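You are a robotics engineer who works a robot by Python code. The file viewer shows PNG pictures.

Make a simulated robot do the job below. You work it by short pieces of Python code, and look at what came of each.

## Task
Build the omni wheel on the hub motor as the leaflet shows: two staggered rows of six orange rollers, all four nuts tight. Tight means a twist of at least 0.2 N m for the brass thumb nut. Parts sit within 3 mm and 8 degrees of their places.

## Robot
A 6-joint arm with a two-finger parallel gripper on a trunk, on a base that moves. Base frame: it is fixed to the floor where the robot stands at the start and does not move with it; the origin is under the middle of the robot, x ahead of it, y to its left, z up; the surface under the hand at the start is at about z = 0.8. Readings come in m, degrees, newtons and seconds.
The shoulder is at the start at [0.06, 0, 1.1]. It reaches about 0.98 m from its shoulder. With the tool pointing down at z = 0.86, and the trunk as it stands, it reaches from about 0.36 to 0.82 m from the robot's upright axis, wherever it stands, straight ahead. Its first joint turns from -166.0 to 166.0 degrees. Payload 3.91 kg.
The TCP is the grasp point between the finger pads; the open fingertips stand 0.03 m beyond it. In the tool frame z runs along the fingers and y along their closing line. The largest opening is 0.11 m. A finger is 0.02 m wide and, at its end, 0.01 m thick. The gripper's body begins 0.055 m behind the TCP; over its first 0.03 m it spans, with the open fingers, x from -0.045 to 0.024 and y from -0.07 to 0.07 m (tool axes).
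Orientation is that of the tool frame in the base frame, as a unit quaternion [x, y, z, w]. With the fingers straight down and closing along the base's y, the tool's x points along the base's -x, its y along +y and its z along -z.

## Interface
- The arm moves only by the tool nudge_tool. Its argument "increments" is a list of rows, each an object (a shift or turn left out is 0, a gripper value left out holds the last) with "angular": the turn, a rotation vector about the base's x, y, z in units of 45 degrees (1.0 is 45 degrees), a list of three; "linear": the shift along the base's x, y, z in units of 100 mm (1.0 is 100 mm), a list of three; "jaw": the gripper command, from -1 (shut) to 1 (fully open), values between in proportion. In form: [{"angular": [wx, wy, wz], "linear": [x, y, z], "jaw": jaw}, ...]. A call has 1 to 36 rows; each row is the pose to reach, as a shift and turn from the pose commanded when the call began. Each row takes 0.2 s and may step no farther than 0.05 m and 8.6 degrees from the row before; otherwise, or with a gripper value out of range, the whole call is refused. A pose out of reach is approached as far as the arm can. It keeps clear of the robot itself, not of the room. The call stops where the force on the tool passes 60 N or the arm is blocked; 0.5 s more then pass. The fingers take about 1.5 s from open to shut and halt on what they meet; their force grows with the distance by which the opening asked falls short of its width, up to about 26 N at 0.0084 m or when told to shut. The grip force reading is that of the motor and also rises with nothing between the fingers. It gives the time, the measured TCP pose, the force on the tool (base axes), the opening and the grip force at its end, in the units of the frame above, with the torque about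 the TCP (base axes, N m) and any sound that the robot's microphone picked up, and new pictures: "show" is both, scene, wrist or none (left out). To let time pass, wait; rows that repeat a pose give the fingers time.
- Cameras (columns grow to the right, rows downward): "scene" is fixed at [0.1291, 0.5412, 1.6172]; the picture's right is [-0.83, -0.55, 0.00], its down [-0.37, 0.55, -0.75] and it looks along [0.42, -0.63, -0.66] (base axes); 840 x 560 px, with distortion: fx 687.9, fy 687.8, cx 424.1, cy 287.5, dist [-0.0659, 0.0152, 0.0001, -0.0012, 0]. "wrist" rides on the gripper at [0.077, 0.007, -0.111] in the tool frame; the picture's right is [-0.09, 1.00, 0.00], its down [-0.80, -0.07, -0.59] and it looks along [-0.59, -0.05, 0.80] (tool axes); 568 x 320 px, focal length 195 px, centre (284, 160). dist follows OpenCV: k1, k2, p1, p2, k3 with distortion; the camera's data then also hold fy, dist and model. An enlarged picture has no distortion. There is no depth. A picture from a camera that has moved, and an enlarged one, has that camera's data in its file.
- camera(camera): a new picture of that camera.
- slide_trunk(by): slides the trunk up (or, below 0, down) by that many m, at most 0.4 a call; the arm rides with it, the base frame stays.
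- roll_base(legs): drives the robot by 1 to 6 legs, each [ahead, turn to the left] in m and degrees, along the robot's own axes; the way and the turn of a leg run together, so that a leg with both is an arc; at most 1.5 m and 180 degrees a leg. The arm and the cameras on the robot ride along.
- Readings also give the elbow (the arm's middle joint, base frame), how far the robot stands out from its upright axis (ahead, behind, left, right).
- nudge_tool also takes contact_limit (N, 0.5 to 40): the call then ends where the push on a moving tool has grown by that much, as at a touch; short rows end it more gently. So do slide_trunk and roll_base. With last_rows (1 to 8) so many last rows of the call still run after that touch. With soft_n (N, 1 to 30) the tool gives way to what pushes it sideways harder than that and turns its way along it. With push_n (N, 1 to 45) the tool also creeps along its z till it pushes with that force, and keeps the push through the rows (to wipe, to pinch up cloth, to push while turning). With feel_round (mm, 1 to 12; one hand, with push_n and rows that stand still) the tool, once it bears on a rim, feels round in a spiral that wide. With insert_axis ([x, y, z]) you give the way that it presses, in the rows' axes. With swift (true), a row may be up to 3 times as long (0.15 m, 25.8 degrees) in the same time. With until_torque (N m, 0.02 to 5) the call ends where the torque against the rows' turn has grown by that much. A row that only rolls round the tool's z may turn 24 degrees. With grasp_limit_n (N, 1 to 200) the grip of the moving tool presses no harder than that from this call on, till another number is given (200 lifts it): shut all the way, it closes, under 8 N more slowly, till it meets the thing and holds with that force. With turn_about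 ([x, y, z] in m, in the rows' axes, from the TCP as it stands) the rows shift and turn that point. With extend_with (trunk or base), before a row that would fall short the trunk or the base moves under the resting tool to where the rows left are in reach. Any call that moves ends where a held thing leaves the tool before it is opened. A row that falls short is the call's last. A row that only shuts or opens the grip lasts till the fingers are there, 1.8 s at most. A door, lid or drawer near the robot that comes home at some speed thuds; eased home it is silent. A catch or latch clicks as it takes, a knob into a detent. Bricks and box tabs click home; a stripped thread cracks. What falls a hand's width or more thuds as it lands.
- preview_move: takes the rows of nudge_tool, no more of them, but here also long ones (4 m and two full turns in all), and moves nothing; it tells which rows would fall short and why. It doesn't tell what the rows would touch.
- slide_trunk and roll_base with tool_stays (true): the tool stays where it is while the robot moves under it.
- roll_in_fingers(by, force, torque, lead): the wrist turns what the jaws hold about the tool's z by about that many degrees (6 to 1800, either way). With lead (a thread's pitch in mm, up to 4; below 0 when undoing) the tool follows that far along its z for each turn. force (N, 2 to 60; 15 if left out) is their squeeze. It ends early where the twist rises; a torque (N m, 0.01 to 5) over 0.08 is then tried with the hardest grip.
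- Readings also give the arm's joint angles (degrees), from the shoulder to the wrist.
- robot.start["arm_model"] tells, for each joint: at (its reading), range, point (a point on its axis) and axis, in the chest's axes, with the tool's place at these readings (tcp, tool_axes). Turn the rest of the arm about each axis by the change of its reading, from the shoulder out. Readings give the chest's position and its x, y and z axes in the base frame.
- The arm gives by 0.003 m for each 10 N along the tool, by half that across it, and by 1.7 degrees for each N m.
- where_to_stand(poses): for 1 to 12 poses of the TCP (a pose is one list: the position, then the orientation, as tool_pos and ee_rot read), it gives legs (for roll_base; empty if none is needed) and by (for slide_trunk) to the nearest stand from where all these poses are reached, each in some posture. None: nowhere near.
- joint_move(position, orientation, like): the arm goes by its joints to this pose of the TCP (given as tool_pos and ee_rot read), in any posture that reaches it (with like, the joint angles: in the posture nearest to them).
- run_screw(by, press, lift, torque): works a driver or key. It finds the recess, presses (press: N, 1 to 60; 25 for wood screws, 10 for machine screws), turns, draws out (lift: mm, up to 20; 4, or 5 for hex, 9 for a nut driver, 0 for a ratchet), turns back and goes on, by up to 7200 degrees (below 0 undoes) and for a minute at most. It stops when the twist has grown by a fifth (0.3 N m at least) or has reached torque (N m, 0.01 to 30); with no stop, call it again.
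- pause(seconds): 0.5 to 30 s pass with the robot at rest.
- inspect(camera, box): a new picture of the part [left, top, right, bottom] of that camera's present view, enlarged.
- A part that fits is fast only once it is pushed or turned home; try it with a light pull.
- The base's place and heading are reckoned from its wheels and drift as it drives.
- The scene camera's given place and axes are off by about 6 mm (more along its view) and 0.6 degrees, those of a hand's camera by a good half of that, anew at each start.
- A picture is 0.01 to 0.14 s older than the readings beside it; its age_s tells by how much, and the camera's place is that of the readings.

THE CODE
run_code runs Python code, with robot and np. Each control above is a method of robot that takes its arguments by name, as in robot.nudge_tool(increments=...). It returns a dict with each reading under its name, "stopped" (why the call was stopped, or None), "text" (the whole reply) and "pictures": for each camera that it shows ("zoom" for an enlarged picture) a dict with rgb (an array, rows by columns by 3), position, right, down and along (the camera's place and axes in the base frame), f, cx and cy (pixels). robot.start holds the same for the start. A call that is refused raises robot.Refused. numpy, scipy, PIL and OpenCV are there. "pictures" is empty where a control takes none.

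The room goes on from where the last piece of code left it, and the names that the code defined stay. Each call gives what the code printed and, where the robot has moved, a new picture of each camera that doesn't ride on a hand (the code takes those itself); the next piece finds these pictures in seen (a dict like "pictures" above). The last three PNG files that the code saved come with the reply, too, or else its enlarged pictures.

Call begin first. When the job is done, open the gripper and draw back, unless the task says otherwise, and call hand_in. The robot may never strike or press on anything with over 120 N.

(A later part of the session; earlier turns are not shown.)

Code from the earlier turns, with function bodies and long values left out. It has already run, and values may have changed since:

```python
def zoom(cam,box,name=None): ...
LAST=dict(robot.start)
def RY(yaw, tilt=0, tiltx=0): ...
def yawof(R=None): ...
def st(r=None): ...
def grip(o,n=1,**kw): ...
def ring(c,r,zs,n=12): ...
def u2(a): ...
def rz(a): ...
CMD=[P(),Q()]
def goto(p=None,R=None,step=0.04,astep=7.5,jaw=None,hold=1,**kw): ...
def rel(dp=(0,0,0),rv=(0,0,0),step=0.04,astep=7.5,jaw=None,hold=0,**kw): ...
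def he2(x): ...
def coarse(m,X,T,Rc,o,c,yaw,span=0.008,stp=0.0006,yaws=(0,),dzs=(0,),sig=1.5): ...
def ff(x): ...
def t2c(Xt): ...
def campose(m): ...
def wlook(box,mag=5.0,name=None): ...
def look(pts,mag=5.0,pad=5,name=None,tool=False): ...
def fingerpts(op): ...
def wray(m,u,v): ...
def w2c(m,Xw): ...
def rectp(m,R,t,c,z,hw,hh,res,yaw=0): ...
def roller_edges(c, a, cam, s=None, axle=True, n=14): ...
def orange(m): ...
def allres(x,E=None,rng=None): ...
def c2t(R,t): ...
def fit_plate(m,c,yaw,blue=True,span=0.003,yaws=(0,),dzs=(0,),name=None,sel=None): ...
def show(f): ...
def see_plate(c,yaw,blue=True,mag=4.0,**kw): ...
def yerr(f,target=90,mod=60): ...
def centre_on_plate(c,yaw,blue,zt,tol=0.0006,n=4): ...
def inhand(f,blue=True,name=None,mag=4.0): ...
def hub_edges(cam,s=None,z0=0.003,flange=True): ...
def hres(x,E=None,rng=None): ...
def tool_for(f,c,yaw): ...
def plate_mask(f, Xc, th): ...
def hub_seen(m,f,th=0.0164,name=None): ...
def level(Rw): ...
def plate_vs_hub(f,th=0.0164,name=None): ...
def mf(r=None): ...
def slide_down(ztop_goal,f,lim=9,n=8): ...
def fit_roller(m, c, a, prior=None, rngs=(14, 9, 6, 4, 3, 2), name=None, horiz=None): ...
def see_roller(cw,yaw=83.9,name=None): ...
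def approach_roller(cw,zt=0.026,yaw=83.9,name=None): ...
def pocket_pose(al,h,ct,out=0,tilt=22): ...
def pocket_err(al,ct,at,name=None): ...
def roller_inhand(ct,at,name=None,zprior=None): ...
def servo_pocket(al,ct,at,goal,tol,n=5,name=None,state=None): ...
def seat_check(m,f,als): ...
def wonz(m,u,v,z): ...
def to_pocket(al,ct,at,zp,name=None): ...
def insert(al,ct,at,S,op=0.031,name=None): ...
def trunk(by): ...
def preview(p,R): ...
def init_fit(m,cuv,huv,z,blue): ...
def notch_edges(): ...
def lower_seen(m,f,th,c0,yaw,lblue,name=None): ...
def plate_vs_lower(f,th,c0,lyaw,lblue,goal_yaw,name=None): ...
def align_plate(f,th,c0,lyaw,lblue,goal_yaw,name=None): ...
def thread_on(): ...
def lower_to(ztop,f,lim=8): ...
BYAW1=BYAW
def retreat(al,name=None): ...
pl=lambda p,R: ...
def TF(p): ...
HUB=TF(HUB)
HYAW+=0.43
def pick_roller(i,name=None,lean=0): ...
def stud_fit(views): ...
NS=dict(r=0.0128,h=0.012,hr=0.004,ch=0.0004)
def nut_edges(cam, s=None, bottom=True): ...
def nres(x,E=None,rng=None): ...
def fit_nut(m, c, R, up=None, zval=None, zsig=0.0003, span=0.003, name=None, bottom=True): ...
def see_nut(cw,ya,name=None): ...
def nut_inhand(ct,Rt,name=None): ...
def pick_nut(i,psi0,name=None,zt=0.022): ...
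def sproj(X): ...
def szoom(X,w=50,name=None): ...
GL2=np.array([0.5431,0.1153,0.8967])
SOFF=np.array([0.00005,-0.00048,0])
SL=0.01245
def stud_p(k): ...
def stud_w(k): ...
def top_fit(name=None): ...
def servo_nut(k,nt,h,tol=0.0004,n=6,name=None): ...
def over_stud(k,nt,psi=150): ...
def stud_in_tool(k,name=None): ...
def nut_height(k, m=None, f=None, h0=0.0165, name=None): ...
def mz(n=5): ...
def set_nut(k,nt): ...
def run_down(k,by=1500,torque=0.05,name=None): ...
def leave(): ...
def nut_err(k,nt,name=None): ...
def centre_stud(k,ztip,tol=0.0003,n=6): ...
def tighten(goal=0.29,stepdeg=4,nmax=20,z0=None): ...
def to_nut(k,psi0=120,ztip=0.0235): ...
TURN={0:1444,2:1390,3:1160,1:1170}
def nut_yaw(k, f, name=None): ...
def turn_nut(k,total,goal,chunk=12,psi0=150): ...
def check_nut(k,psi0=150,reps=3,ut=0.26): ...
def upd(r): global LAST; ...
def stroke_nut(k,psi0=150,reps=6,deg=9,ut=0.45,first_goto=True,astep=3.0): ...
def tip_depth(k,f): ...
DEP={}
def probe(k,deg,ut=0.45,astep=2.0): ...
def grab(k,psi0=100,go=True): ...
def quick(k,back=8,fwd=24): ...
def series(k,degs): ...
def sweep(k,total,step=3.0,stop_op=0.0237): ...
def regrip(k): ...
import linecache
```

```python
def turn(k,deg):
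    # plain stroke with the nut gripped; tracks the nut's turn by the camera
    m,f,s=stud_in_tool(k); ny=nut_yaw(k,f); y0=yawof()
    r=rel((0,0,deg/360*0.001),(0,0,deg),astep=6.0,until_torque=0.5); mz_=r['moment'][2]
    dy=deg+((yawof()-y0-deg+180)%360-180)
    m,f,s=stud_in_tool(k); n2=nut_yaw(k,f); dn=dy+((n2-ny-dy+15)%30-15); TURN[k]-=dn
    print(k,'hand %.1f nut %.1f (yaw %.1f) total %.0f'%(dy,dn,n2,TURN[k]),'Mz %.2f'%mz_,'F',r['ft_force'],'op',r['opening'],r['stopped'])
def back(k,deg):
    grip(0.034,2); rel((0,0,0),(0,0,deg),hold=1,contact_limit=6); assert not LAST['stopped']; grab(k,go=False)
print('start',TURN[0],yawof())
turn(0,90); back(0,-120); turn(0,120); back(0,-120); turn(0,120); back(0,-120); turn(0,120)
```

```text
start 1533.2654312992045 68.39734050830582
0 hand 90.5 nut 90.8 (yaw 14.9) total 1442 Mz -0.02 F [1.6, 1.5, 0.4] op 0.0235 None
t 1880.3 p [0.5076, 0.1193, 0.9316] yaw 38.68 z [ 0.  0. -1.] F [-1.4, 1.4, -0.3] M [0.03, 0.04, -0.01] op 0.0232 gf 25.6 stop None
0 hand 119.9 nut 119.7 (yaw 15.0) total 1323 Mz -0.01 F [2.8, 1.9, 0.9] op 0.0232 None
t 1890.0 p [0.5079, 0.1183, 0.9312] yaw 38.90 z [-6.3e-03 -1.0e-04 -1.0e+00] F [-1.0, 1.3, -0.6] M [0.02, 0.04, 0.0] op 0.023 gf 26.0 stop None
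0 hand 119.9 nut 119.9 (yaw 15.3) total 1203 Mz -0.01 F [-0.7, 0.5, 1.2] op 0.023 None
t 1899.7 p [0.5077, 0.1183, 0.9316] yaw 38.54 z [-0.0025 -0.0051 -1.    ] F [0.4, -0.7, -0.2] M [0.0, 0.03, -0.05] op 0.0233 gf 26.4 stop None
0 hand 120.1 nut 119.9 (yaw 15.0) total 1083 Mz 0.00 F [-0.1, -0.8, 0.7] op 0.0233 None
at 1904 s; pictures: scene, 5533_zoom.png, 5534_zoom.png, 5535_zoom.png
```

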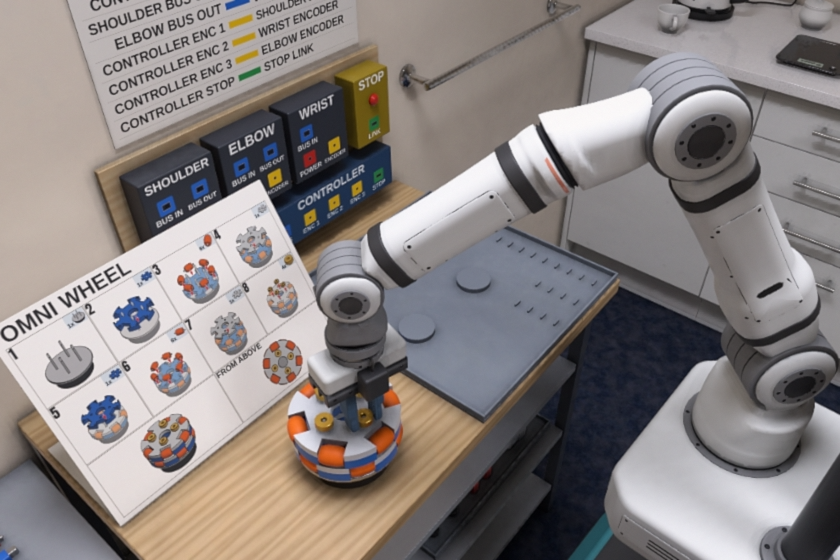

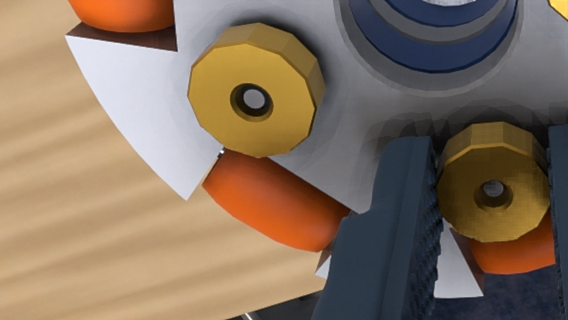

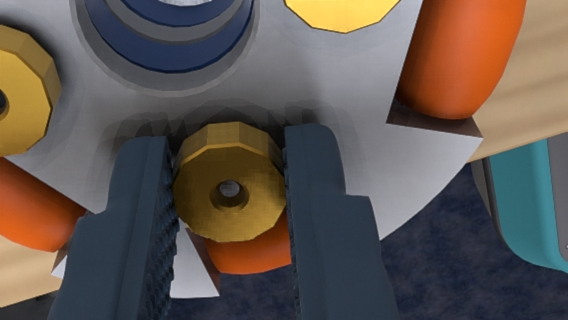

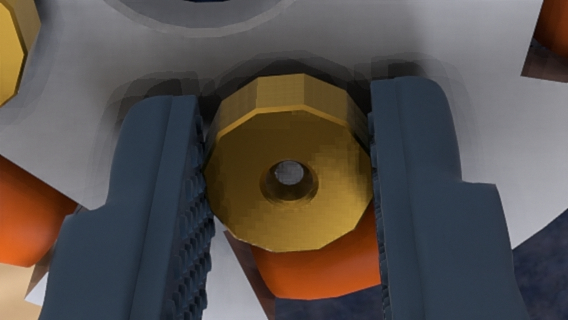

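```python
turn(0,-120); back(0,120); turn(0,-120); back(0,120); turn(0,-100); back(0,120)
Lg=sweep(0,-126,step=3,stop_op=0.0238); print(TURN)
```

```text
0 hand -120.0 nut -119.5 (yaw 15.4) total 1202 Mz 0.05 F [-0.7, -0.1, 0.8] op 0.0233 None
t 1913.7 p [0.5077, 0.1184, 0.932] yaw 158.68 z [ 0.0012 -0.0043 -1.    ] F [-0.8, 0.1, 1.4] M [-0.04, 0.01, 0.0] op 0.0232 gf 25.4 stop None
0 hand -119.9 nut -120.1 (yaw 15.3) total 1323 Mz 0.03 F [-2.3, 2.1, 0.8] op 0.0232 None
t 1923.4 p [0.5068, 0.1191, 0.9305] yaw 158.68 z [ 0.0047  0.0032 -1.    ] F [-0.3, -0.2, -0.3] M [0.03, 0.03, -0.02] op 0.0234 gf 26.1 stop None
0 hand -100.1 nut -100.3 (yaw 4.8) total 1423 Mz 0.04 F [-1.4, -0.5, -0.1] op 0.0234 None
t 1932.8 p [0.5077, 0.1192, 0.9315] yaw 178.74 z [ 0.002 -0.002 -1.   ] F [-1.0, 0.4, -0.7] M [-0.04, -0.01, 0.0] op 0.0232 gf 26.3 stop None
0 hand -125.4 nut -122.9 (yaw 5.0 -> 2.1) F [-1.7, 0.4, 1.0]
    -3:0.01 -6:0.04 -9:-0.02 -12:0.00 -15:0.02 -18:-0.01 -21:0.03 -24:0.03 -27:0.01 -30:0.03 -33:0.04 -36:0.03 -39:0.06 -42:0.02 -45:0.10 -48:0.04 -51:0.09 -54:0.03 -57:0.08 -60:0.07 -63:0.10 -66:0.08 -69:0.11 -72:0.11 -75:0.10 -78:0.11 -81:0.14 -84:0.14 -87:0.17 -90:0.15 -93:0.21 -96:0.15 -99:0.18 -101:0.19 -105:0.18 -108:0.20 -110:0.22 -114:0.18 -117:0.20 -120:0.16 -122:0.22 -125:0.24
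{0: np.float64(1545.7190730167113), 2: np.float64(1512.281160799074), 3: np.float64(1606.0978309531642), 1: np.float64(1656.9671494248705)}
at 1959 s; pictures: scene, 5657_zoom.png, 5658_zoom.png, 5659_zoom.png
```

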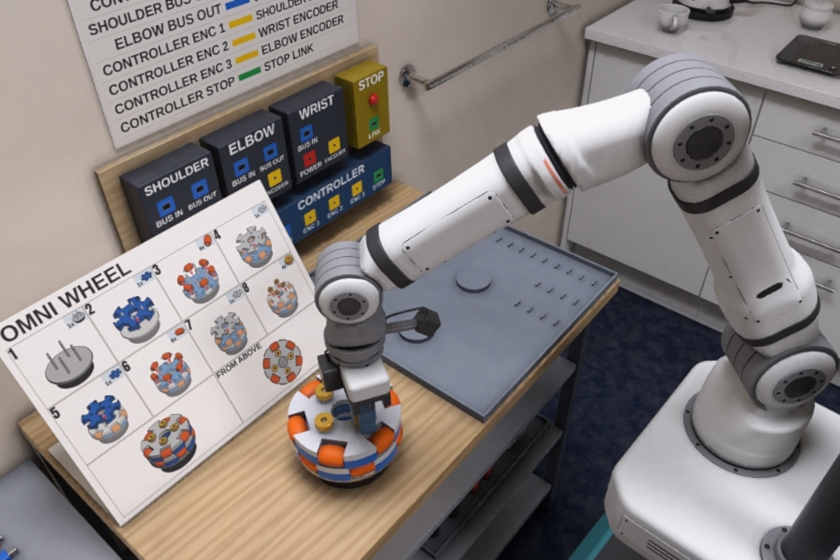

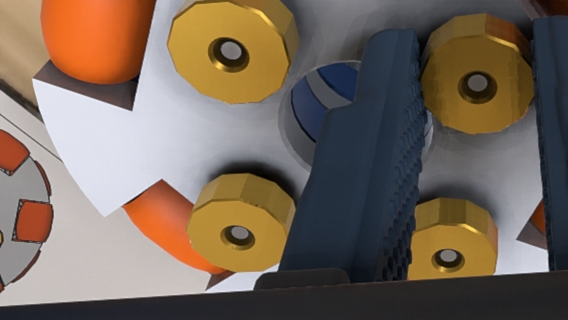

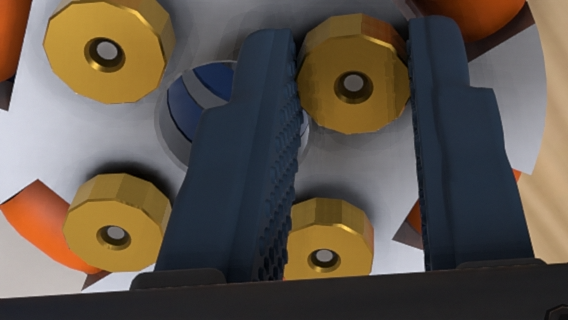

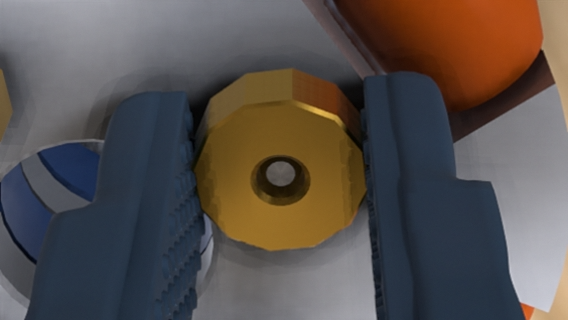

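```python
back(0,90)
Lh=sweep(0,-60,step=3,stop_op=0.0238); print(TURN)
```

```text
t 1964.4 p [0.5065, 0.1195, 0.9311] yaw 144.72 z [ 0.0026 -0.005  -1.    ] F [-0.5, 0.0, 0.1] M [-0.03, 0.02, 0.0] op 0.0234 gf 26.2 stop None
end: None 0.0239 [0.0, -0.8, 0.6]
0 hand -53.3 nut -45.1 (yaw 1.3 -> 16.1) F [0.0, -0.8, 0.6]
    -2:0.24 -5:0.24 -8:0.26 -11:0.20 -14:0.26 -17:0.26 -20:0.25 -23:0.23 -26:0.28 -29:0.28 -32:0.34 -35:0.31 -38:0.35 -41:0.35 -44:0.34 -47:0.35 -50:0.24 -53:0.24
{0: np.float64(1590.8641330563705), 2: np.float64(1512.281160799074), 3: np.float64(1606.0978309531642), 1: np.float64(1656.9671494248705)}
at 1976 s; pictures: scene, 5707_zoom.png, 5708_zoom.png, 5709_zoom.png
```

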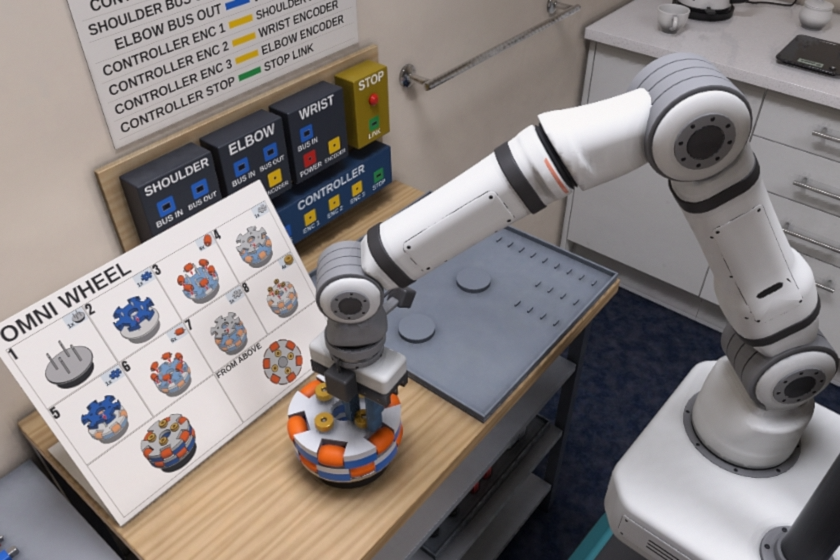

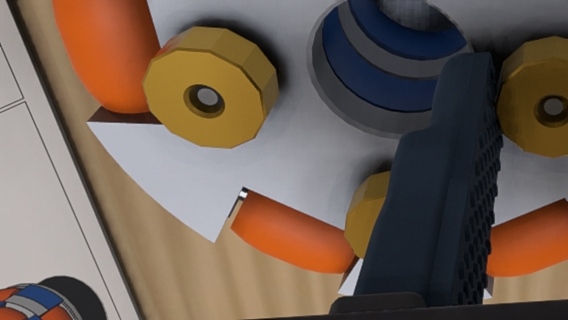

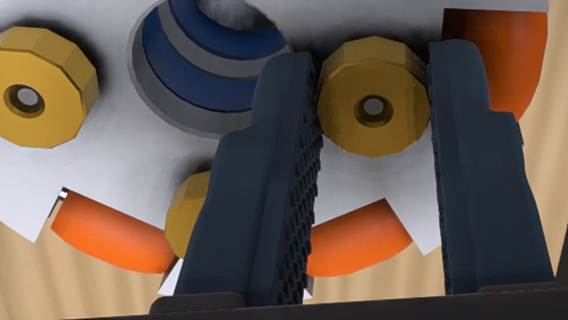

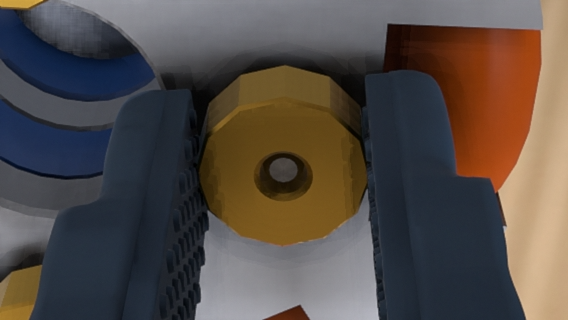

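```python
grip(0.034,2); leave()
grab(2,psi0=40)
turn(2,110); back(2,-120); turn(2,120); back(2,-120); turn(2,120); back(2,-90); turn(2,90)
print(TURN,yawof())
```

```text
nut 2 top 15.7 mm, yaw 28.5, score 0.81
  stud in tool [ 0.6   0.37 23.4 ] tilt [ 0.05 -0.27]
  stud in tool [-0.15  0.23 22.58] tilt [ 0.13 -0.34]
t 1986.3 p [0.5789, 0.1121, 0.9304] yaw 52.10 z [-0.0036 -0.0018 -1.    ] F [0.8, 0.6, -0.2] M [-0.05, -0.01, 0.01] op 0.0234 gf 25.7 stop None
2 hand 110.3 nut 110.2 (yaw 17.9) total 1402 Mz 0.01 F [0.9, 2.0, 0.3] op 0.0234 None
t 1996.0 p [0.5779, 0.1104, 0.9326] yaw 42.20 z [-0.0056 -0.0022 -1.    ] F [1.0, -1.4, 0.7] M [-0.03, 0.0, -0.03] op 0.0229 gf 26.1 stop None
2 hand 120.1 nut 120.3 (yaw 18.7) total 1282 Mz -0.04 F [3.8, -1.1, -0.1] op 0.0229 None
t 2006.4 p [0.5786, 0.1112, 0.9322] yaw 42.31 z [-0.0067 -0.0048 -1.    ] F [0.0, 0.6, -0.2] M [0.05, 0.04, 0.0] op 0.0235 gf 26.0 stop None
2 hand 120.3 nut 120.2 (yaw 18.7) total 1162 Mz 0.00 F [2.1, 2.6, 0.5] op 0.0235 None
  stud in tool [-0.13 -0.66 22.9 ] tilt [0.18 0.03]
  stud in tool [-0.63  0.15 22.75] tilt [0.14 0.05]
t 2016.3 p [0.5782, 0.1112, 0.9319] yaw 72.43 z [ 0.0024 -0.0032 -1.    ] F [0.1, 0.0, 1.3] M [-0.05, 0.02, -0.02] op 0.0233 gf 26.2 stop None
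2 hand 90.0 nut 90.2 (yaw 18.7) total 1071 Mz -0.04 F [2.7, 1.9, -0.3] op 0.0233 None
{0: np.float64(1590.8641330563705), 2: np.float64(1071.4740244035463), 3: np.float64(1606.0978309531642), 1: np.float64(1656.9671494248705)} 162.39450035394145
at 2020 s; pictures: scene, 5839_zoom.png, 5840_zoom.png, 5841_zoom.png
```

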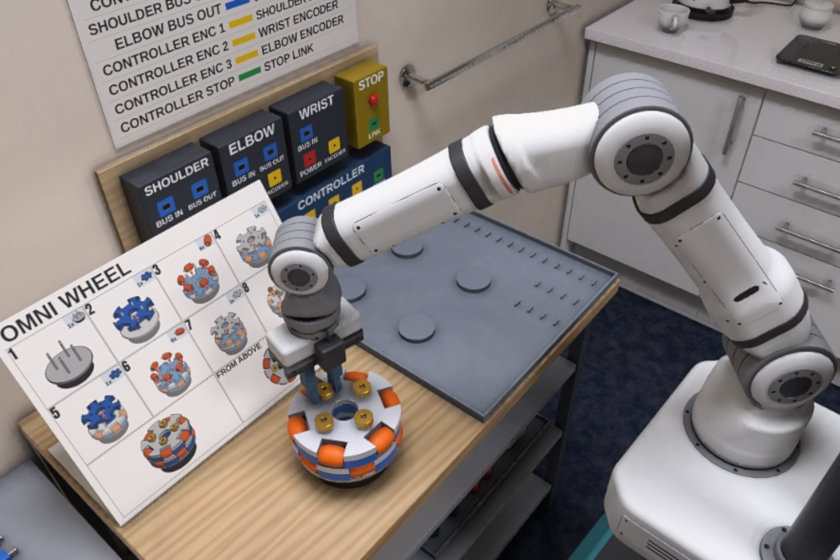

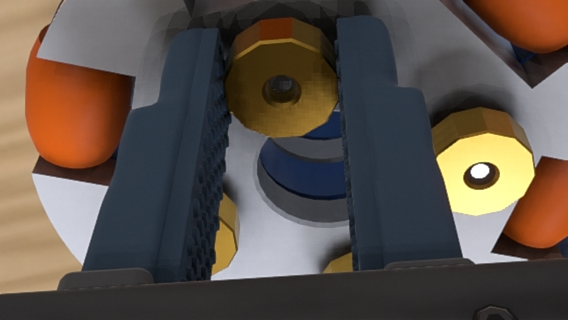

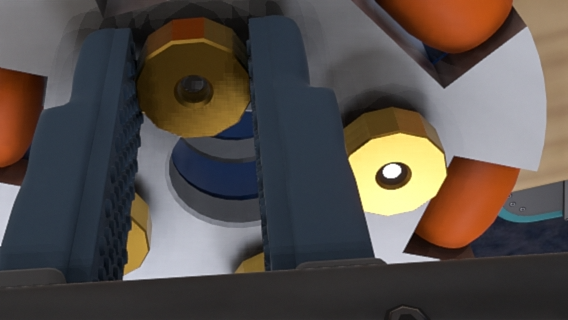

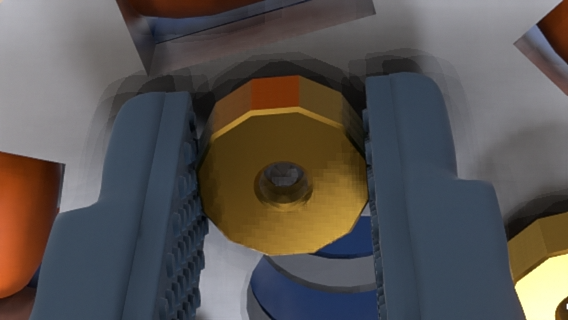

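```python
turn(2,-120); back(2,120); turn(2,-120); back(2,120); turn(2,-120); back(2,120)
Li=sweep(2,-105,step=3,stop_op=0.0239); print(TURN)
back(2,90)
Lj=sweep(2,-75,step=3,stop_op=0.0238); print(TURN)
```

```text
2 hand -120.2 nut -120.0 (yaw 18.7) total 1191 Mz 0.00 F [-0.3, -0.7, -0.9] op 0.0233 None
t 2029.4 p [0.5793, 0.112, 0.9322] yaw 162.51 z [-6.e-04 -4.e-03 -1.e+00] F [0.9, 0.8, -0.2] M [0.02, 0.02, 0.02] op 0.0232 gf 25.9 stop None
2 hand -120.3 nut -120.6 (yaw 18.4) total 1312 Mz 0.03 F [-2.6, 2.0, 0.6] op 0.0232 None
  stud in tool [-1.02 -0.45 23.31] tilt [-0.03  0.17]
  stud in tool [-0.03  0.43 22.85] tilt [0.04 0.16]
t 2040.2 p [0.5782, 0.1117, 0.9312] yaw 162.39 z [ 0.  0. -1.] F [0.1, 0.8, -0.5] M [-0.01, -0.02, 0.01] op 0.0234 gf 26.1 stop None
2 hand -120.1 nut -120.0 (yaw 17.9) total 1432 Mz 0.04 F [-0.5, 0.2, 1.6] op 0.0234 None
t 2049.9 p [0.5791, 0.1132, 0.9313] yaw 162.62 z [ 0.0062  0.0011 -1.    ] F [-0.6, 0.6, 0.2] M [0.04, -0.01, 0.04] op 0.0233 gf 25.9 stop None
2 hand -104.9 nut -104.3 (yaw 17.8 -> 3.5) F [0.1, 0.5, 0.7]
    -3:0.00 -6:0.02 -9:0.03 -12:0.02 -15:0.04 -18:0.05 -21:0.01 -24:0.04 -27:0.05 -30:0.04 -33:-0.01 -36:0.00 -39:0.06 -42:0.06 -45:-0.01 -48:0.01 -51:0.04 -54:0.06 -57:0.10 -60:0.07 -63:0.08 -66:0.06 -69:0.08 -72:0.10 -75:0.09 -78:0.12 -81:0.10 -84:0.11 -87:0.13 -90:0.18 -93:0.11 -96:0.13 -99:0.15 -102:0.17 -105:0.19
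{0: np.float64(1590.8641330563705), 2: np.float64(1536.259810759497), 3: np.float64(1606.0978309531642), 1: np.float64(1656.9671494248705)}
t 2076.8 p [0.5783, 0.1111, 0.9319] yaw 147.48 z [ 0.0033 -0.003  -1.    ] F [-0.5, 0.7, -0.3] M [-0.02, 0.01, 0.02] op 0.0237 gf 26.2 stop None
2 hand -74.7 nut -63.9 (yaw 3.9 -> 30.0) F [0.1, -0.5, 0.4]
    -2:0.15 -6:0.18 -9:0.17 -12:0.24 -15:0.18 -18:0.20 -20:0.21 -24:0.14 -26:0.22 -30:0.22 -33:0.18 -36:0.22 -39:0.21 -42:0.22 -45:0.25 -48:0.28 -51:0.26 -54:0.30 -56:0.29 -60:0.32 -63:0.29 -66:0.31 -69:0.28 -71:0.31 -75:0.25
{0: np.float64(1590.8641330563705), 2: np.float64(1600.148724958043), 3: np.float64(1606.0978309531642), 1: np.float64(1656.9671494248705)}
at 2094 s; pictures: scene, 6004_zoom.png, 6005_zoom.png, 6006_zoom.png
```

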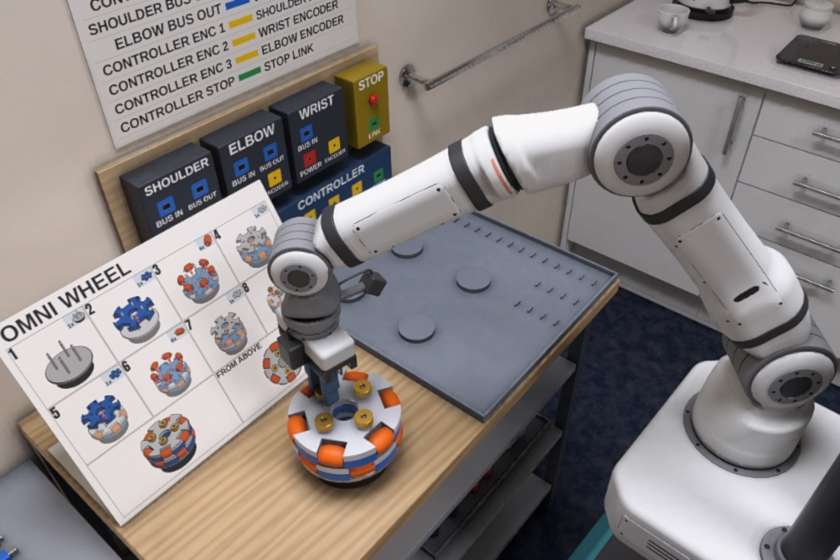

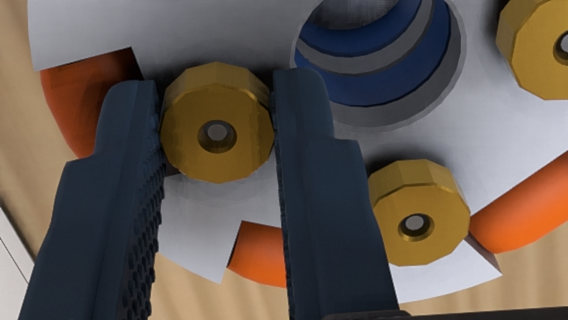

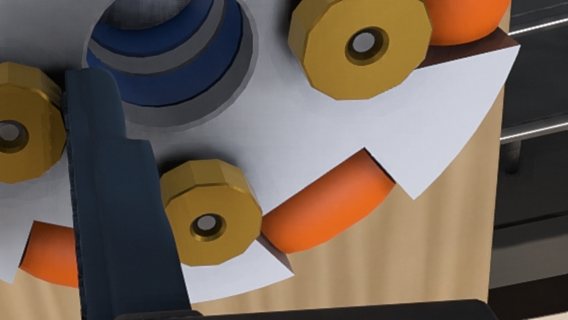

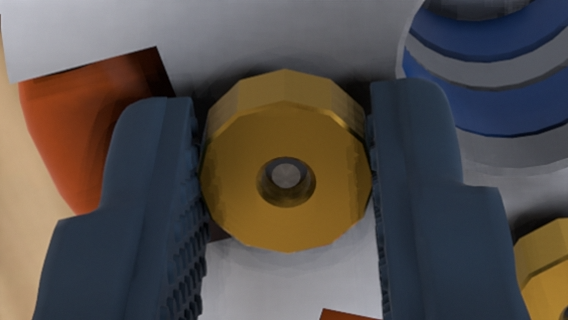

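```python
back(2,45)
sweep(2,-21,step=3,stop_op=0.0238)
for k in (1,3,0):
    grip(0.034,2); leave(); grab(k,psi0=110)
    sweep(k,6,step=2,stop_op=0.0239); regrip(k); sweep(k,-24,step=3,stop_op=0.0238)
grip(0.034,2); print(TURN)
```

```text
t 2097.6 p [0.5796, 0.1134, 0.9314] yaw 113.41 z [-0.0022 -0.0033 -1.    ] F [-1.3, -0.5, -0.3] M [-0.01, 0.06, 0.01] op 0.023 gf 25.8 stop None
2 hand -20.6 nut -16.1 (yaw 0.3 -> 14.2) F [-0.2, 0.8, -0.2]
    -3:0.32 -6:0.29 -9:0.34 -12:0.32 -14:0.34 -17:0.33 -21:0.34
  nut 1 top 14.4 mm, yaw 1.5, score 0.51
  stud in tool [-0.38  0.55 21.84] tilt [ 0.12 -0.22]
t 2111.2 p [0.5393, 0.0795, 0.9321] yaw 113.67 z [-0.0039 -0.0023 -1.    ] F [0.8, 0.5, 0.8] M [0.02, 0.02, -0.01] op 0.0238 gf 25.8 stop None
1 hand 5.4 nut 2.9 (yaw 0.1 -> 3.0) F [-1.2, -0.4, 0.4]
    1:-0.22 3:-0.25 5:-0.24
t 2115.1 p [0.5406, 0.0796, 0.9323] yaw 116.66 z [-0.0038 -0.0024 -1.    ] F [-1.9, 0.2, 0.3] M [-0.01, 0.0, -0.01] op 0.0232 gf 25.9 stop None
end: None 0.0238 [-0.9, -0.1, 1.5]
1 hand -5.5 nut -2.4 (yaw 3.2 -> 0.8) F [-0.9, -0.1, 1.5]
    -2:0.29 -6:0.30
  nut 3 top 14.5 mm, yaw 19.5, score 0.40
  stud in tool [-0.65  1.57 22.69] tilt [0.07 0.  ]
  stud in tool [2.000e-02 3.900e-01 2.245e+01] tilt [ 0.09 -0.03]
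t 2126.0 p [0.5456, 0.152, 0.9339] yaw 101.77 z [-0.0025 -0.0031 -1.    ] F [-2.2, 0.0, 0.2] M [0.01, 0.06, 0.0] op 0.0234 gf 26.0 stop None
3 hand 5.5 nut 0.9 (yaw 19.0 -> 19.9) F [-1.1, -0.5, 0.8]
    2:-0.18 4:-0.21 6:-0.29
t 2130.1 p [0.5478, 0.1517, 0.9316] yaw 104.06 z [-0.004  -0.0019 -1.    ] F [-2.1, 0.0, -0.1] M [0.01, 0.07, -0.04] op 0.0233 gf 25.8 stop None
end: None 0.0238 [-1.1, 0.0, 0.4]
3 hand -17.9 nut -7.8 (yaw 21.3 -> 13.5) F [-1.1, 0.0, 0.4]
    -3:0.32 -5:0.35 -8:0.35 -12:0.27 -15:0.25 -18:0.20
  nut 0 top 13.8 mm, yaw 16.5, score 0.63
  stud in tool [ 0.85 -1.13 22.25] tilt [-0.05 -0.02]
  stud in tool [ 0.18  0.91 22.23] tilt [-0.04  0.04]
  stud in tool [-0.16  0.09 23.02] tilt [-0.    0.01]
t 2144.5 p [0.5067, 0.1188, 0.9316] yaw 100.55 z [ 0.0013  0.0015 -1.    ] F [0.0, -0.1, 0.4] M [0.03, -0.02, 0.01] op 0.0238 gf 26.1 stop None
0 hand 4.8 nut 3.4 (yaw 17.5 -> 20.9) F [-0.4, -0.2, 1.6]
    1:-0.22 3:-0.25 5:-0.28
  stud in tool [-0.22  0.41 23.54] tilt [-0.08 -0.06]
  stud in tool [ 0.1   1.49 22.94] tilt [-0.08 -0.13]
t 2149.3 p [0.5069, 0.12, 0.9307] yaw 104.79 z [-0.0016  0.0012 -1.    ] F [-3.4, 0.2, -0.9] M [0.01, 0.04, 0.0] op 0.0233 gf 26.1 stop None
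0 hand -23.3 nut -35.0 (yaw 20.6 -> 15.6) F [1.9, 2.0, 0.1]
    -2:0.12 -6:0.29 -9:0.29 -12:0.24 -14:0.26 -17:0.19 -20:0.16 -23:0.12
{0: np.float64(1622.4439461242532), 2: np.float64(1616.2767883257347), 3: np.float64(1612.9917641448085), 1: np.float64(1656.5079400794154)}
at 2155 s; pictures: scene, 6315_zoom.png, 6316_zoom.png, 6317_zoom.png
```

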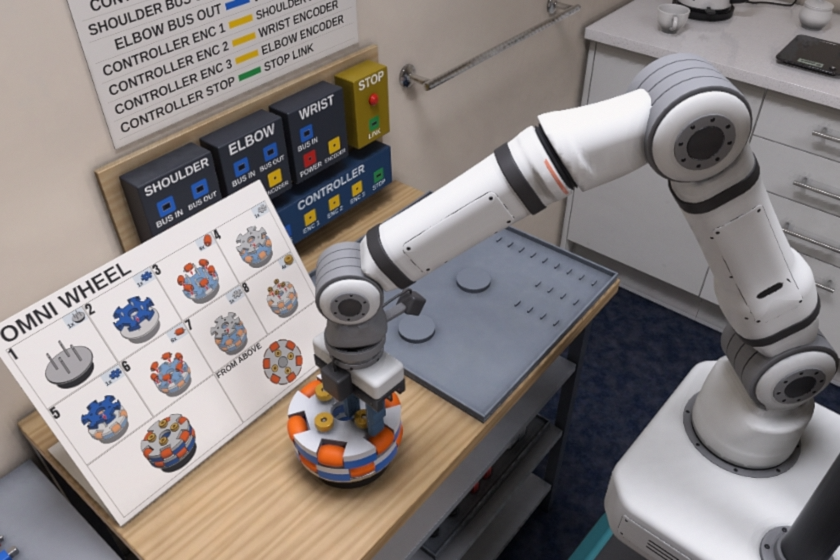

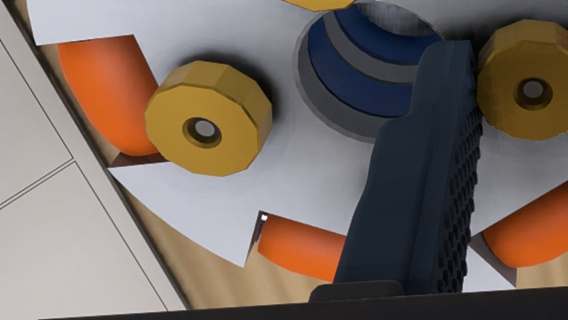

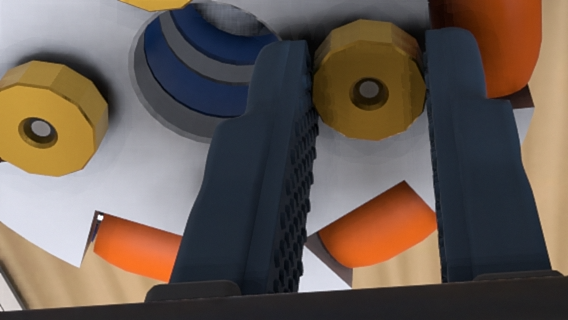

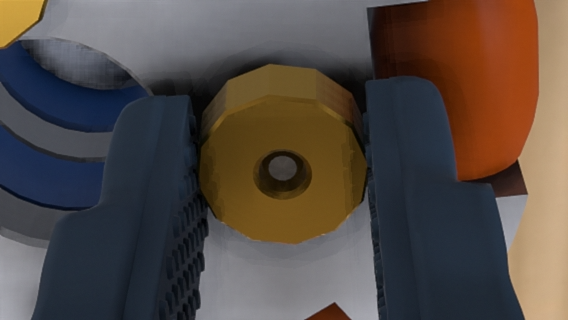

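```python
TURN[0]-=30
grab(0,go=False); series(0,[-3,-3])
for k in (2,1,3):
    grip(0.034,2); leave(); grab(k,psi0=110); series(k,[-3,-3])
grip(0.034,2); st(); print(TURN)
```

```text
t 2157.3 p [0.5068, 0.12, 0.932] yaw 69.96 z [-0.001  -0.0056 -1.    ] F [0.5, 0.4, 0.2] M [0.01, 0.0, -0.01] op 0.0235 gf 26.2 stop None
0 hand -2.5 nut -0.3 (yaw 15.5) Mz 0.25 F [-0.2, 0.7, 0.3] op 0.0235 | None
0 hand -2.9 nut -1.3 (yaw 14.4) Mz 0.32 F [1.2, -2.5, 0.6] op 0.0233 | None
  nut 2 top 15.5 mm, yaw 12.0, score 0.75
  stud in tool [ 0.33 -0.44 21.97] tilt [0.32 0.  ]
  stud in tool [-0.49  0.18 22.76] tilt [0.27 0.01]
t 2169.6 p [0.5786, 0.1107, 0.9314] yaw 97.22 z [ 4.0e-04 -5.6e-03 -1.0e+00] F [0.1, -0.3, 0.5] M [-0.01, -0.01, -0.01] op 0.0231 gf 26.2 stop None
2 hand -2.6 nut -0.8 (yaw 13.1) Mz 0.30 F [1.4, 1.0, -0.5] op 0.0231 | None
2 hand -3.2 nut -0.8 (yaw 12.2) Mz 0.27 F [4.5, -0.8, 0.2] op 0.0232 | None
  nut 1 top 14.3 mm, yaw 4.5, score 0.49
  stud in tool [ 0.33  0.69 23.26] tilt [0.19 0.06]
Traceback (most recent call last):
  File "code126", line 4, in <module>
    grip(0.034,2); leave(); grab(k,psi0=110); series(k,[-3,-3])
                            ~~~~^^^^^^^^^^^^
  File "code102", line 10, in grab
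    if abs(da)>1.0: rel((0,0,0),(0,0,da),hold=1); m,f,s=stud_in_tool(k)
                                                        ~~~~~~~~~~~~^^^
  File "code84", line 3, in stud_in_tool
    m,f=top_fit(name); s=f['Rt'].apply(stud_p(k))+f['tt']; return m,f,s
        ~~~~~~~^^^^^^
  File "code81", line 8, in top_fit
    f=fit_plate(m,GL2,GYAW,False,span=0.003,name=name); assert f['n']>110 and f['med']<0.4,(f['n'],f['med'])
                                                               ^^^^^^^^^^^^^^^^^^^^^^^^^^^
AssertionError: (171, np.float64(0.4612167828983211))
at 2180 s; pictures: scene, 6462_zoom.png, 6463_zoom.png, 6464_zoom.png
```

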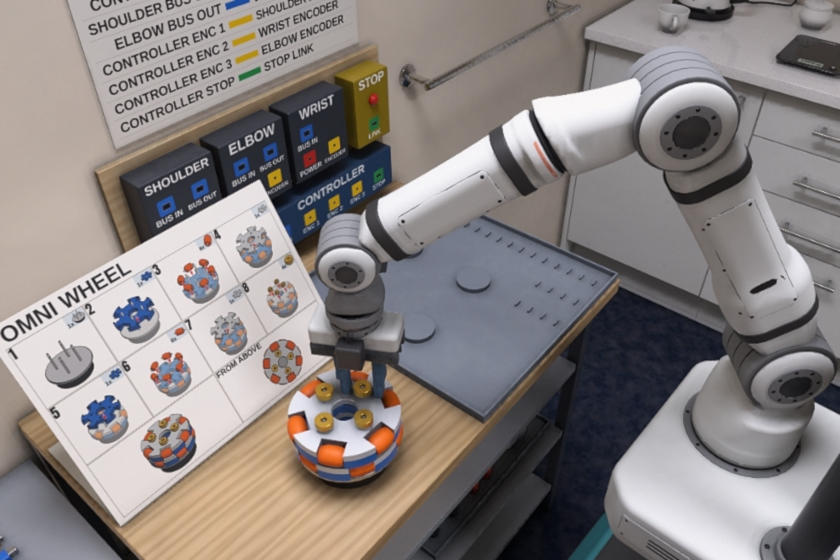

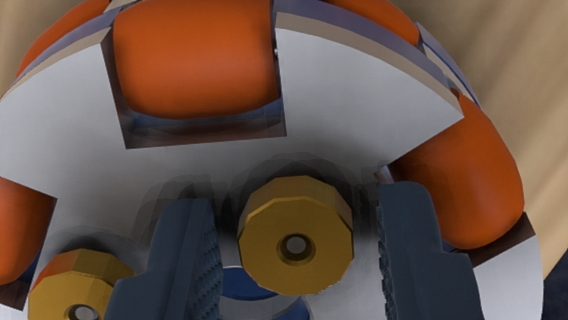

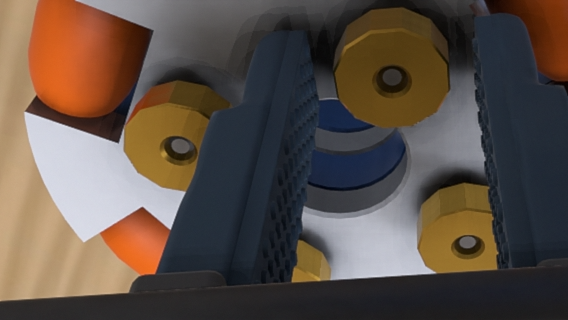

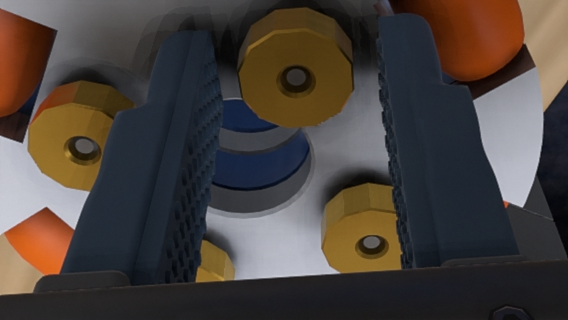

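```python
leave(); grip(0.08)
goto([GL2[0],GL2[1]-0.01,0.975],RY(90),hold=2)
m,f=top_fit('a.png'); show(f)
```

```text
n 287 med 0.14 world [0.543  0.1159 0.8962] [0.0000e+00 1.0000e-02 1.7343e+02] tool mm [-10.87   0.38  78.91] [-3.600e-01  5.000e-02  8.323e+01]
at 2184 s; pictures: scene, a.png
```

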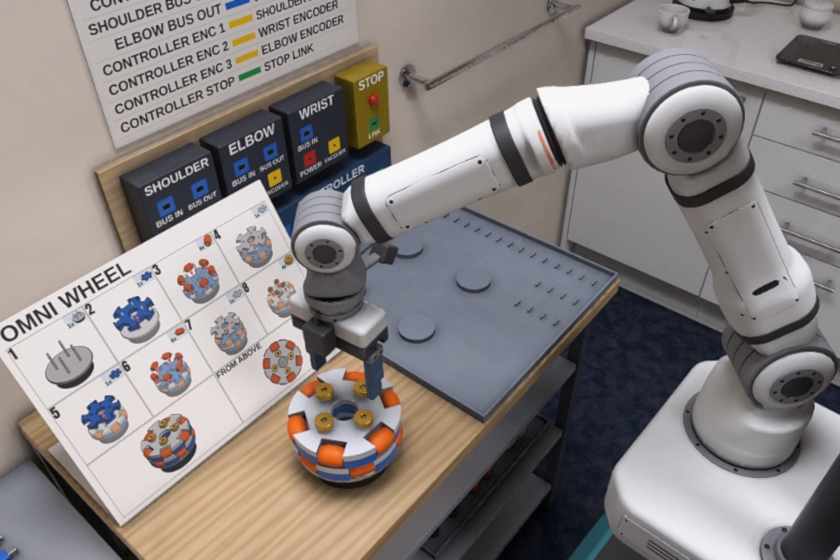

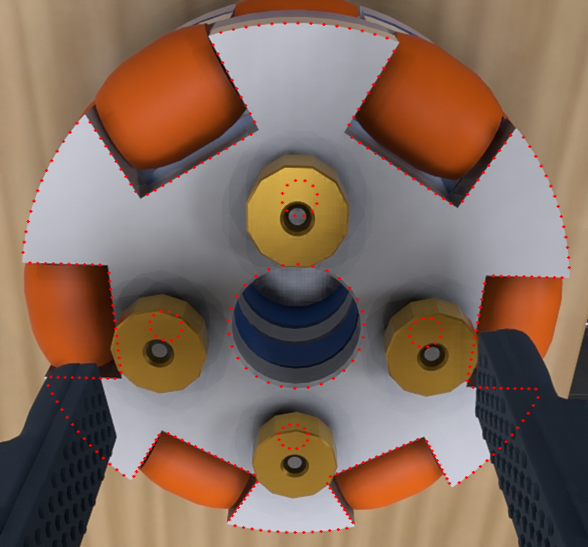

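```python
GYAW=173.4; GL2=np.array([0.5430,0.1158,0.8964])
print('HYAW',HYAW,'HUB',HUB,'BYAW1',BYAW1,'SOFF',SOFF)
def nuts_in_cover():
    m,f=top_fit(); out=[]
    for k in range(4):
        c0=stud_p(k)*[1,1,0]+[0,0,0.0151]
        mm=look(f['Rt'].apply(ring(c0,0.018,[0.003,0.018]))+f['tt'],6,pad=2,tool=True)
        ya=nut_yaw(k,f); c=f['R'].apply(c0)+f['t']; up=f['R'].apply([0,0,1])
        c,R,n,med=fit_nut(mm,c,f['R']*rz(ya),up,c@up,span=0.002)
        out.append(f['R'].inv().apply(c-f['t'])); print(k,(out[-1]*1000).round(2),n,'%.2f'%med,'yaw %.1f'%ya)
    out=np.array(out); cen=out.mean(0); d=out-cen
    ang=np.mean([(np.degrees(np.arctan2(d[k,1],d[k,0]))-90*k+180)%360-180 for k in range(4)])
    print('centre',(cen*1000).round(2),'studs turned in cover %.2f'%ang,'cover yaw %.2f'%f['eul'][2]); return cen,ang
A1=nuts_in_cover()
goto(None,RY(0)); goto([GL2[0],GL2[1]+0.01,0.975],RY(-90),hold=2)
A2=nuts_in_cover()
```

```text
HYAW -4.069940199311687 HUB [0.54319925 0.11599925 0.84251182] BYAW1 85.55285630091336 SOFF [ 5.0e-05 -4.8e-04  0.0e+00]
0 [36.02  0.29 15.1 ] 65 0.30 yaw 14.7
1 [-0.4  35.79 15.1 ] 69 0.46 yaw 0.5
2 [-35.95  -0.72  15.1 ] 69 0.36 yaw 11.7
3 [  0.52 -36.19  15.09] 69 0.30 yaw 13.3
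centre [ 0.05 -0.21 15.1 ] studs turned in cover 0.77 cover yaw 173.43
0 [35.93  0.39 15.1 ] 67 0.39 yaw 14.2
1 [-0.58 35.84 15.09] 62 0.29 yaw 0.1
2 [-36.05  -0.68  15.1 ] 65 0.31 yaw 11.6
3 [  0.46 -36.14  15.11] 68 0.44 yaw 13.6
centre [-0.06 -0.15 15.1 ] studs turned in cover 0.84 cover yaw 173.37
at 2190 s; pictures: scene, 6498_zoom.png, 6499_zoom.png, 6500_zoom.png
```

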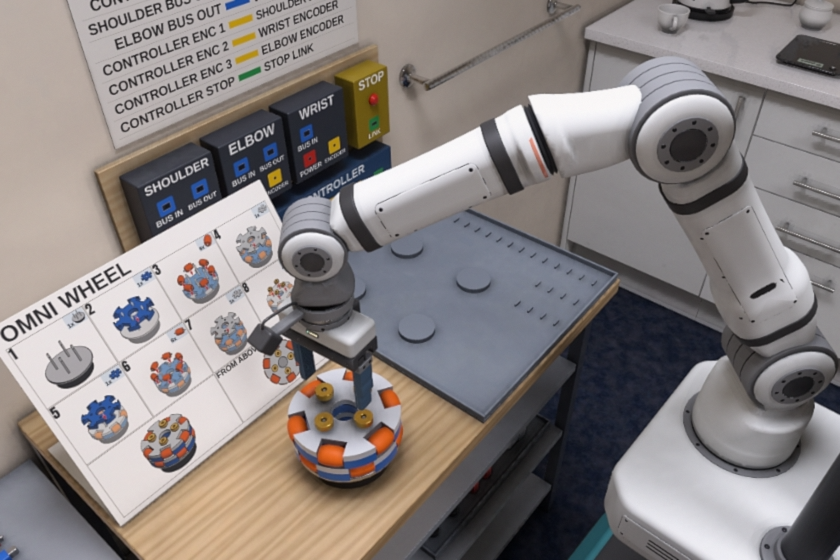

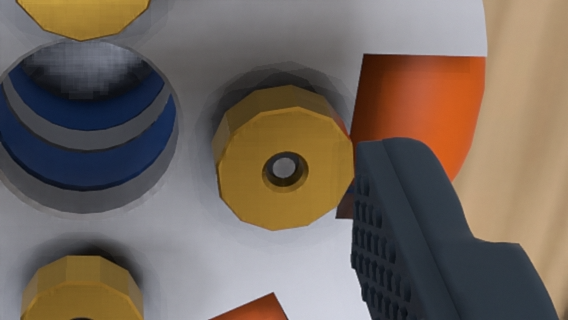

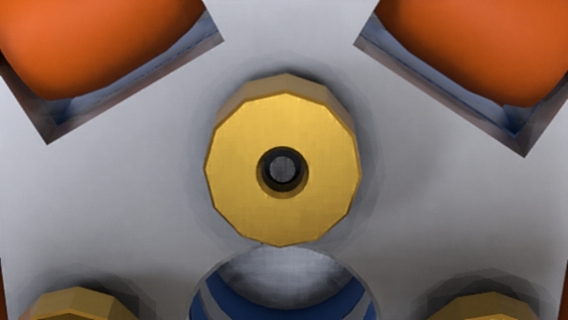

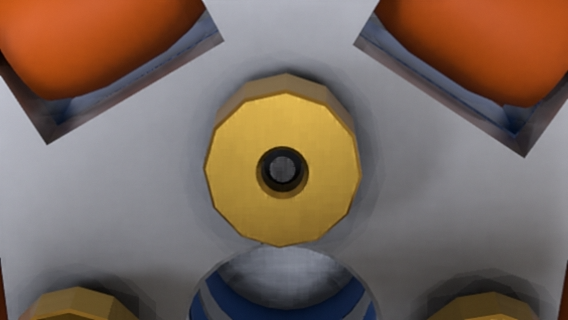

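```python
def stud_p(k): return np.r_[0.036*u2(90*k+0.8),SL]+np.array([0,-0.00018,0])
goto(None,RY(0)); goto(None,RY(90))
for k in (1,3):
    grab(k,psi0=120); series(k,[-3,-3,-3]); grip(0.034,2); leave()
st(); print(TURN)
```

```text
nut 1 top 15.2 mm, yaw 0.0, score 0.71
  stud in tool [ 0.13  0.67 22.66] tilt [-0.01 -0.12]
t 2201.8 p [0.5395, 0.0802, 0.9328] yaw 113.57 z [ 0.  0. -1.] F [-1.6, -0.7, -0.3] M [-0.02, 0.01, 0.03] op 0.0235 gf 25.9 stop None
1 hand -2.6 nut -0.8 (yaw 29.7) Mz 0.25 F [-0.5, 0.1, 0.0] op 0.0239 | None
1 hand -2.7 nut -1.3 (yaw 28.3) Mz 0.35 F [-2.5, -2.9, 0.2] op 0.0239 | None
1 hand -3.3 nut -2.3 (yaw 26.1) Mz 0.33 F [-2.1, -1.4, -0.5] op 0.0237 | None
  nut 3 top 15.0 mm, yaw 13.5, score 0.75
  stud in tool [ 0.39  0.09 23.21] tilt [0.11 0.07]
t 2212.2 p [0.5453, 0.1505, 0.9317] yaw 127.13 z [ 9.0e-04 -2.7e-03 -1.0e+00] F [0.4, -0.1, -0.5] M [-0.03, 0.01, -0.03] op 0.0236 gf 26.1 stop None
3 hand -2.4 nut -0.4 (yaw 13.8) Mz 0.23 F [-0.9, -1.5, 0.5] op 0.0236 | None
3 hand -3.0 nut -0.8 (yaw 13.0) Mz 0.28 F [0.8, 1.3, -0.2] op 0.0236 | None
3 hand -3.2 nut -0.6 (yaw 12.4) Mz 0.27 F [1.9, 1.9, -0.1] op 0.0235 | None
t 2217.1 p [0.5466, 0.1506, 0.9853] yaw 117.99 z [ 7.0e-04 -2.7e-03 -1.0e+00] F [-0.9, 0.5, 0.4] M [0.03, 0.01, 0.01] op 0.0343 gf 0.1 stop None
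{0: np.float64(1594.1010101840047), 2: np.float64(1617.9541742409137), 3: np.float64(1614.7646734850193), 1: np.float64(1660.8757597061356)}
at 2217 s; pictures: scene, 6628_zoom.png, 6629_zoom.png, 6630_zoom.png
```

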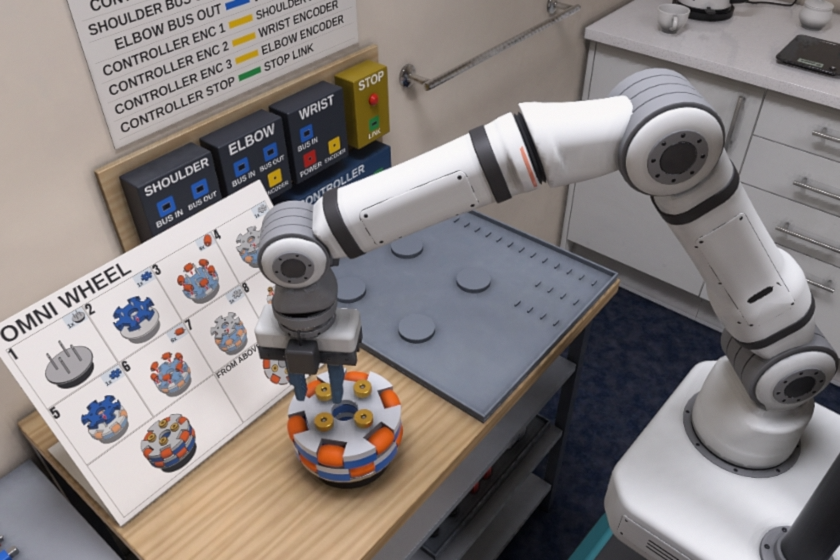

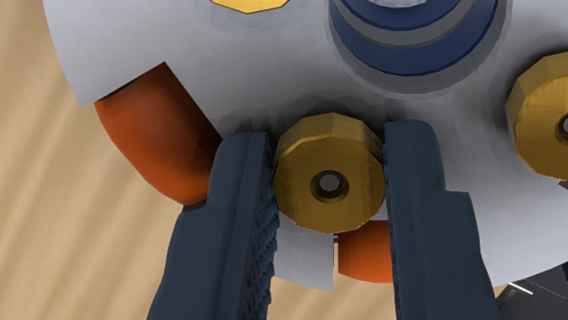

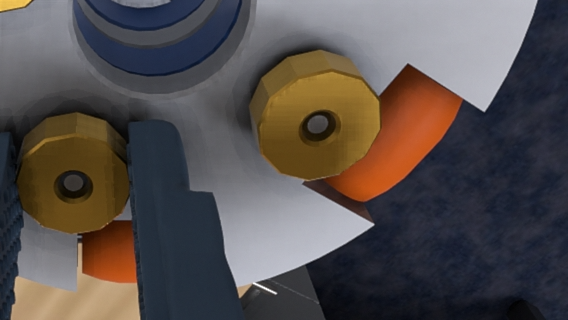

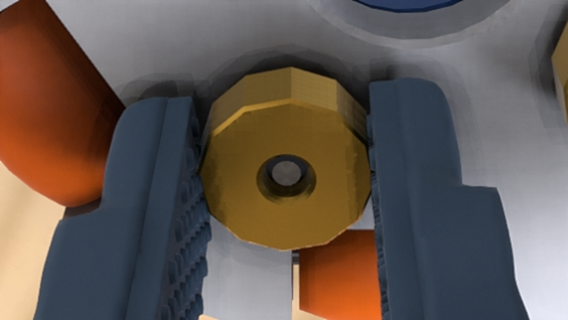

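```python
grip(0.11,2)
goto([CMD[0][0],CMD[0][1],1.05])
goto([0.46,-0.08,1.10],RY(60),hold=2); st()
robot.pause(seconds=3)
szoom(GL2-[0,0,0.02],80,'a.png')
zoom('scene',[0,170,330,530],'b.png')
```

```text
t 2221.9 p [0.4618, -0.0819, 1.1023] yaw 60.00 z [-0.001   0.0017 -1.    ] F [0.4, 0.9, 0.6] M [-0.02, -0.02, -0.01] op 0.11 gf 0.1 stop None
at 2225 s; pictures: scene, a.png, b.png
```

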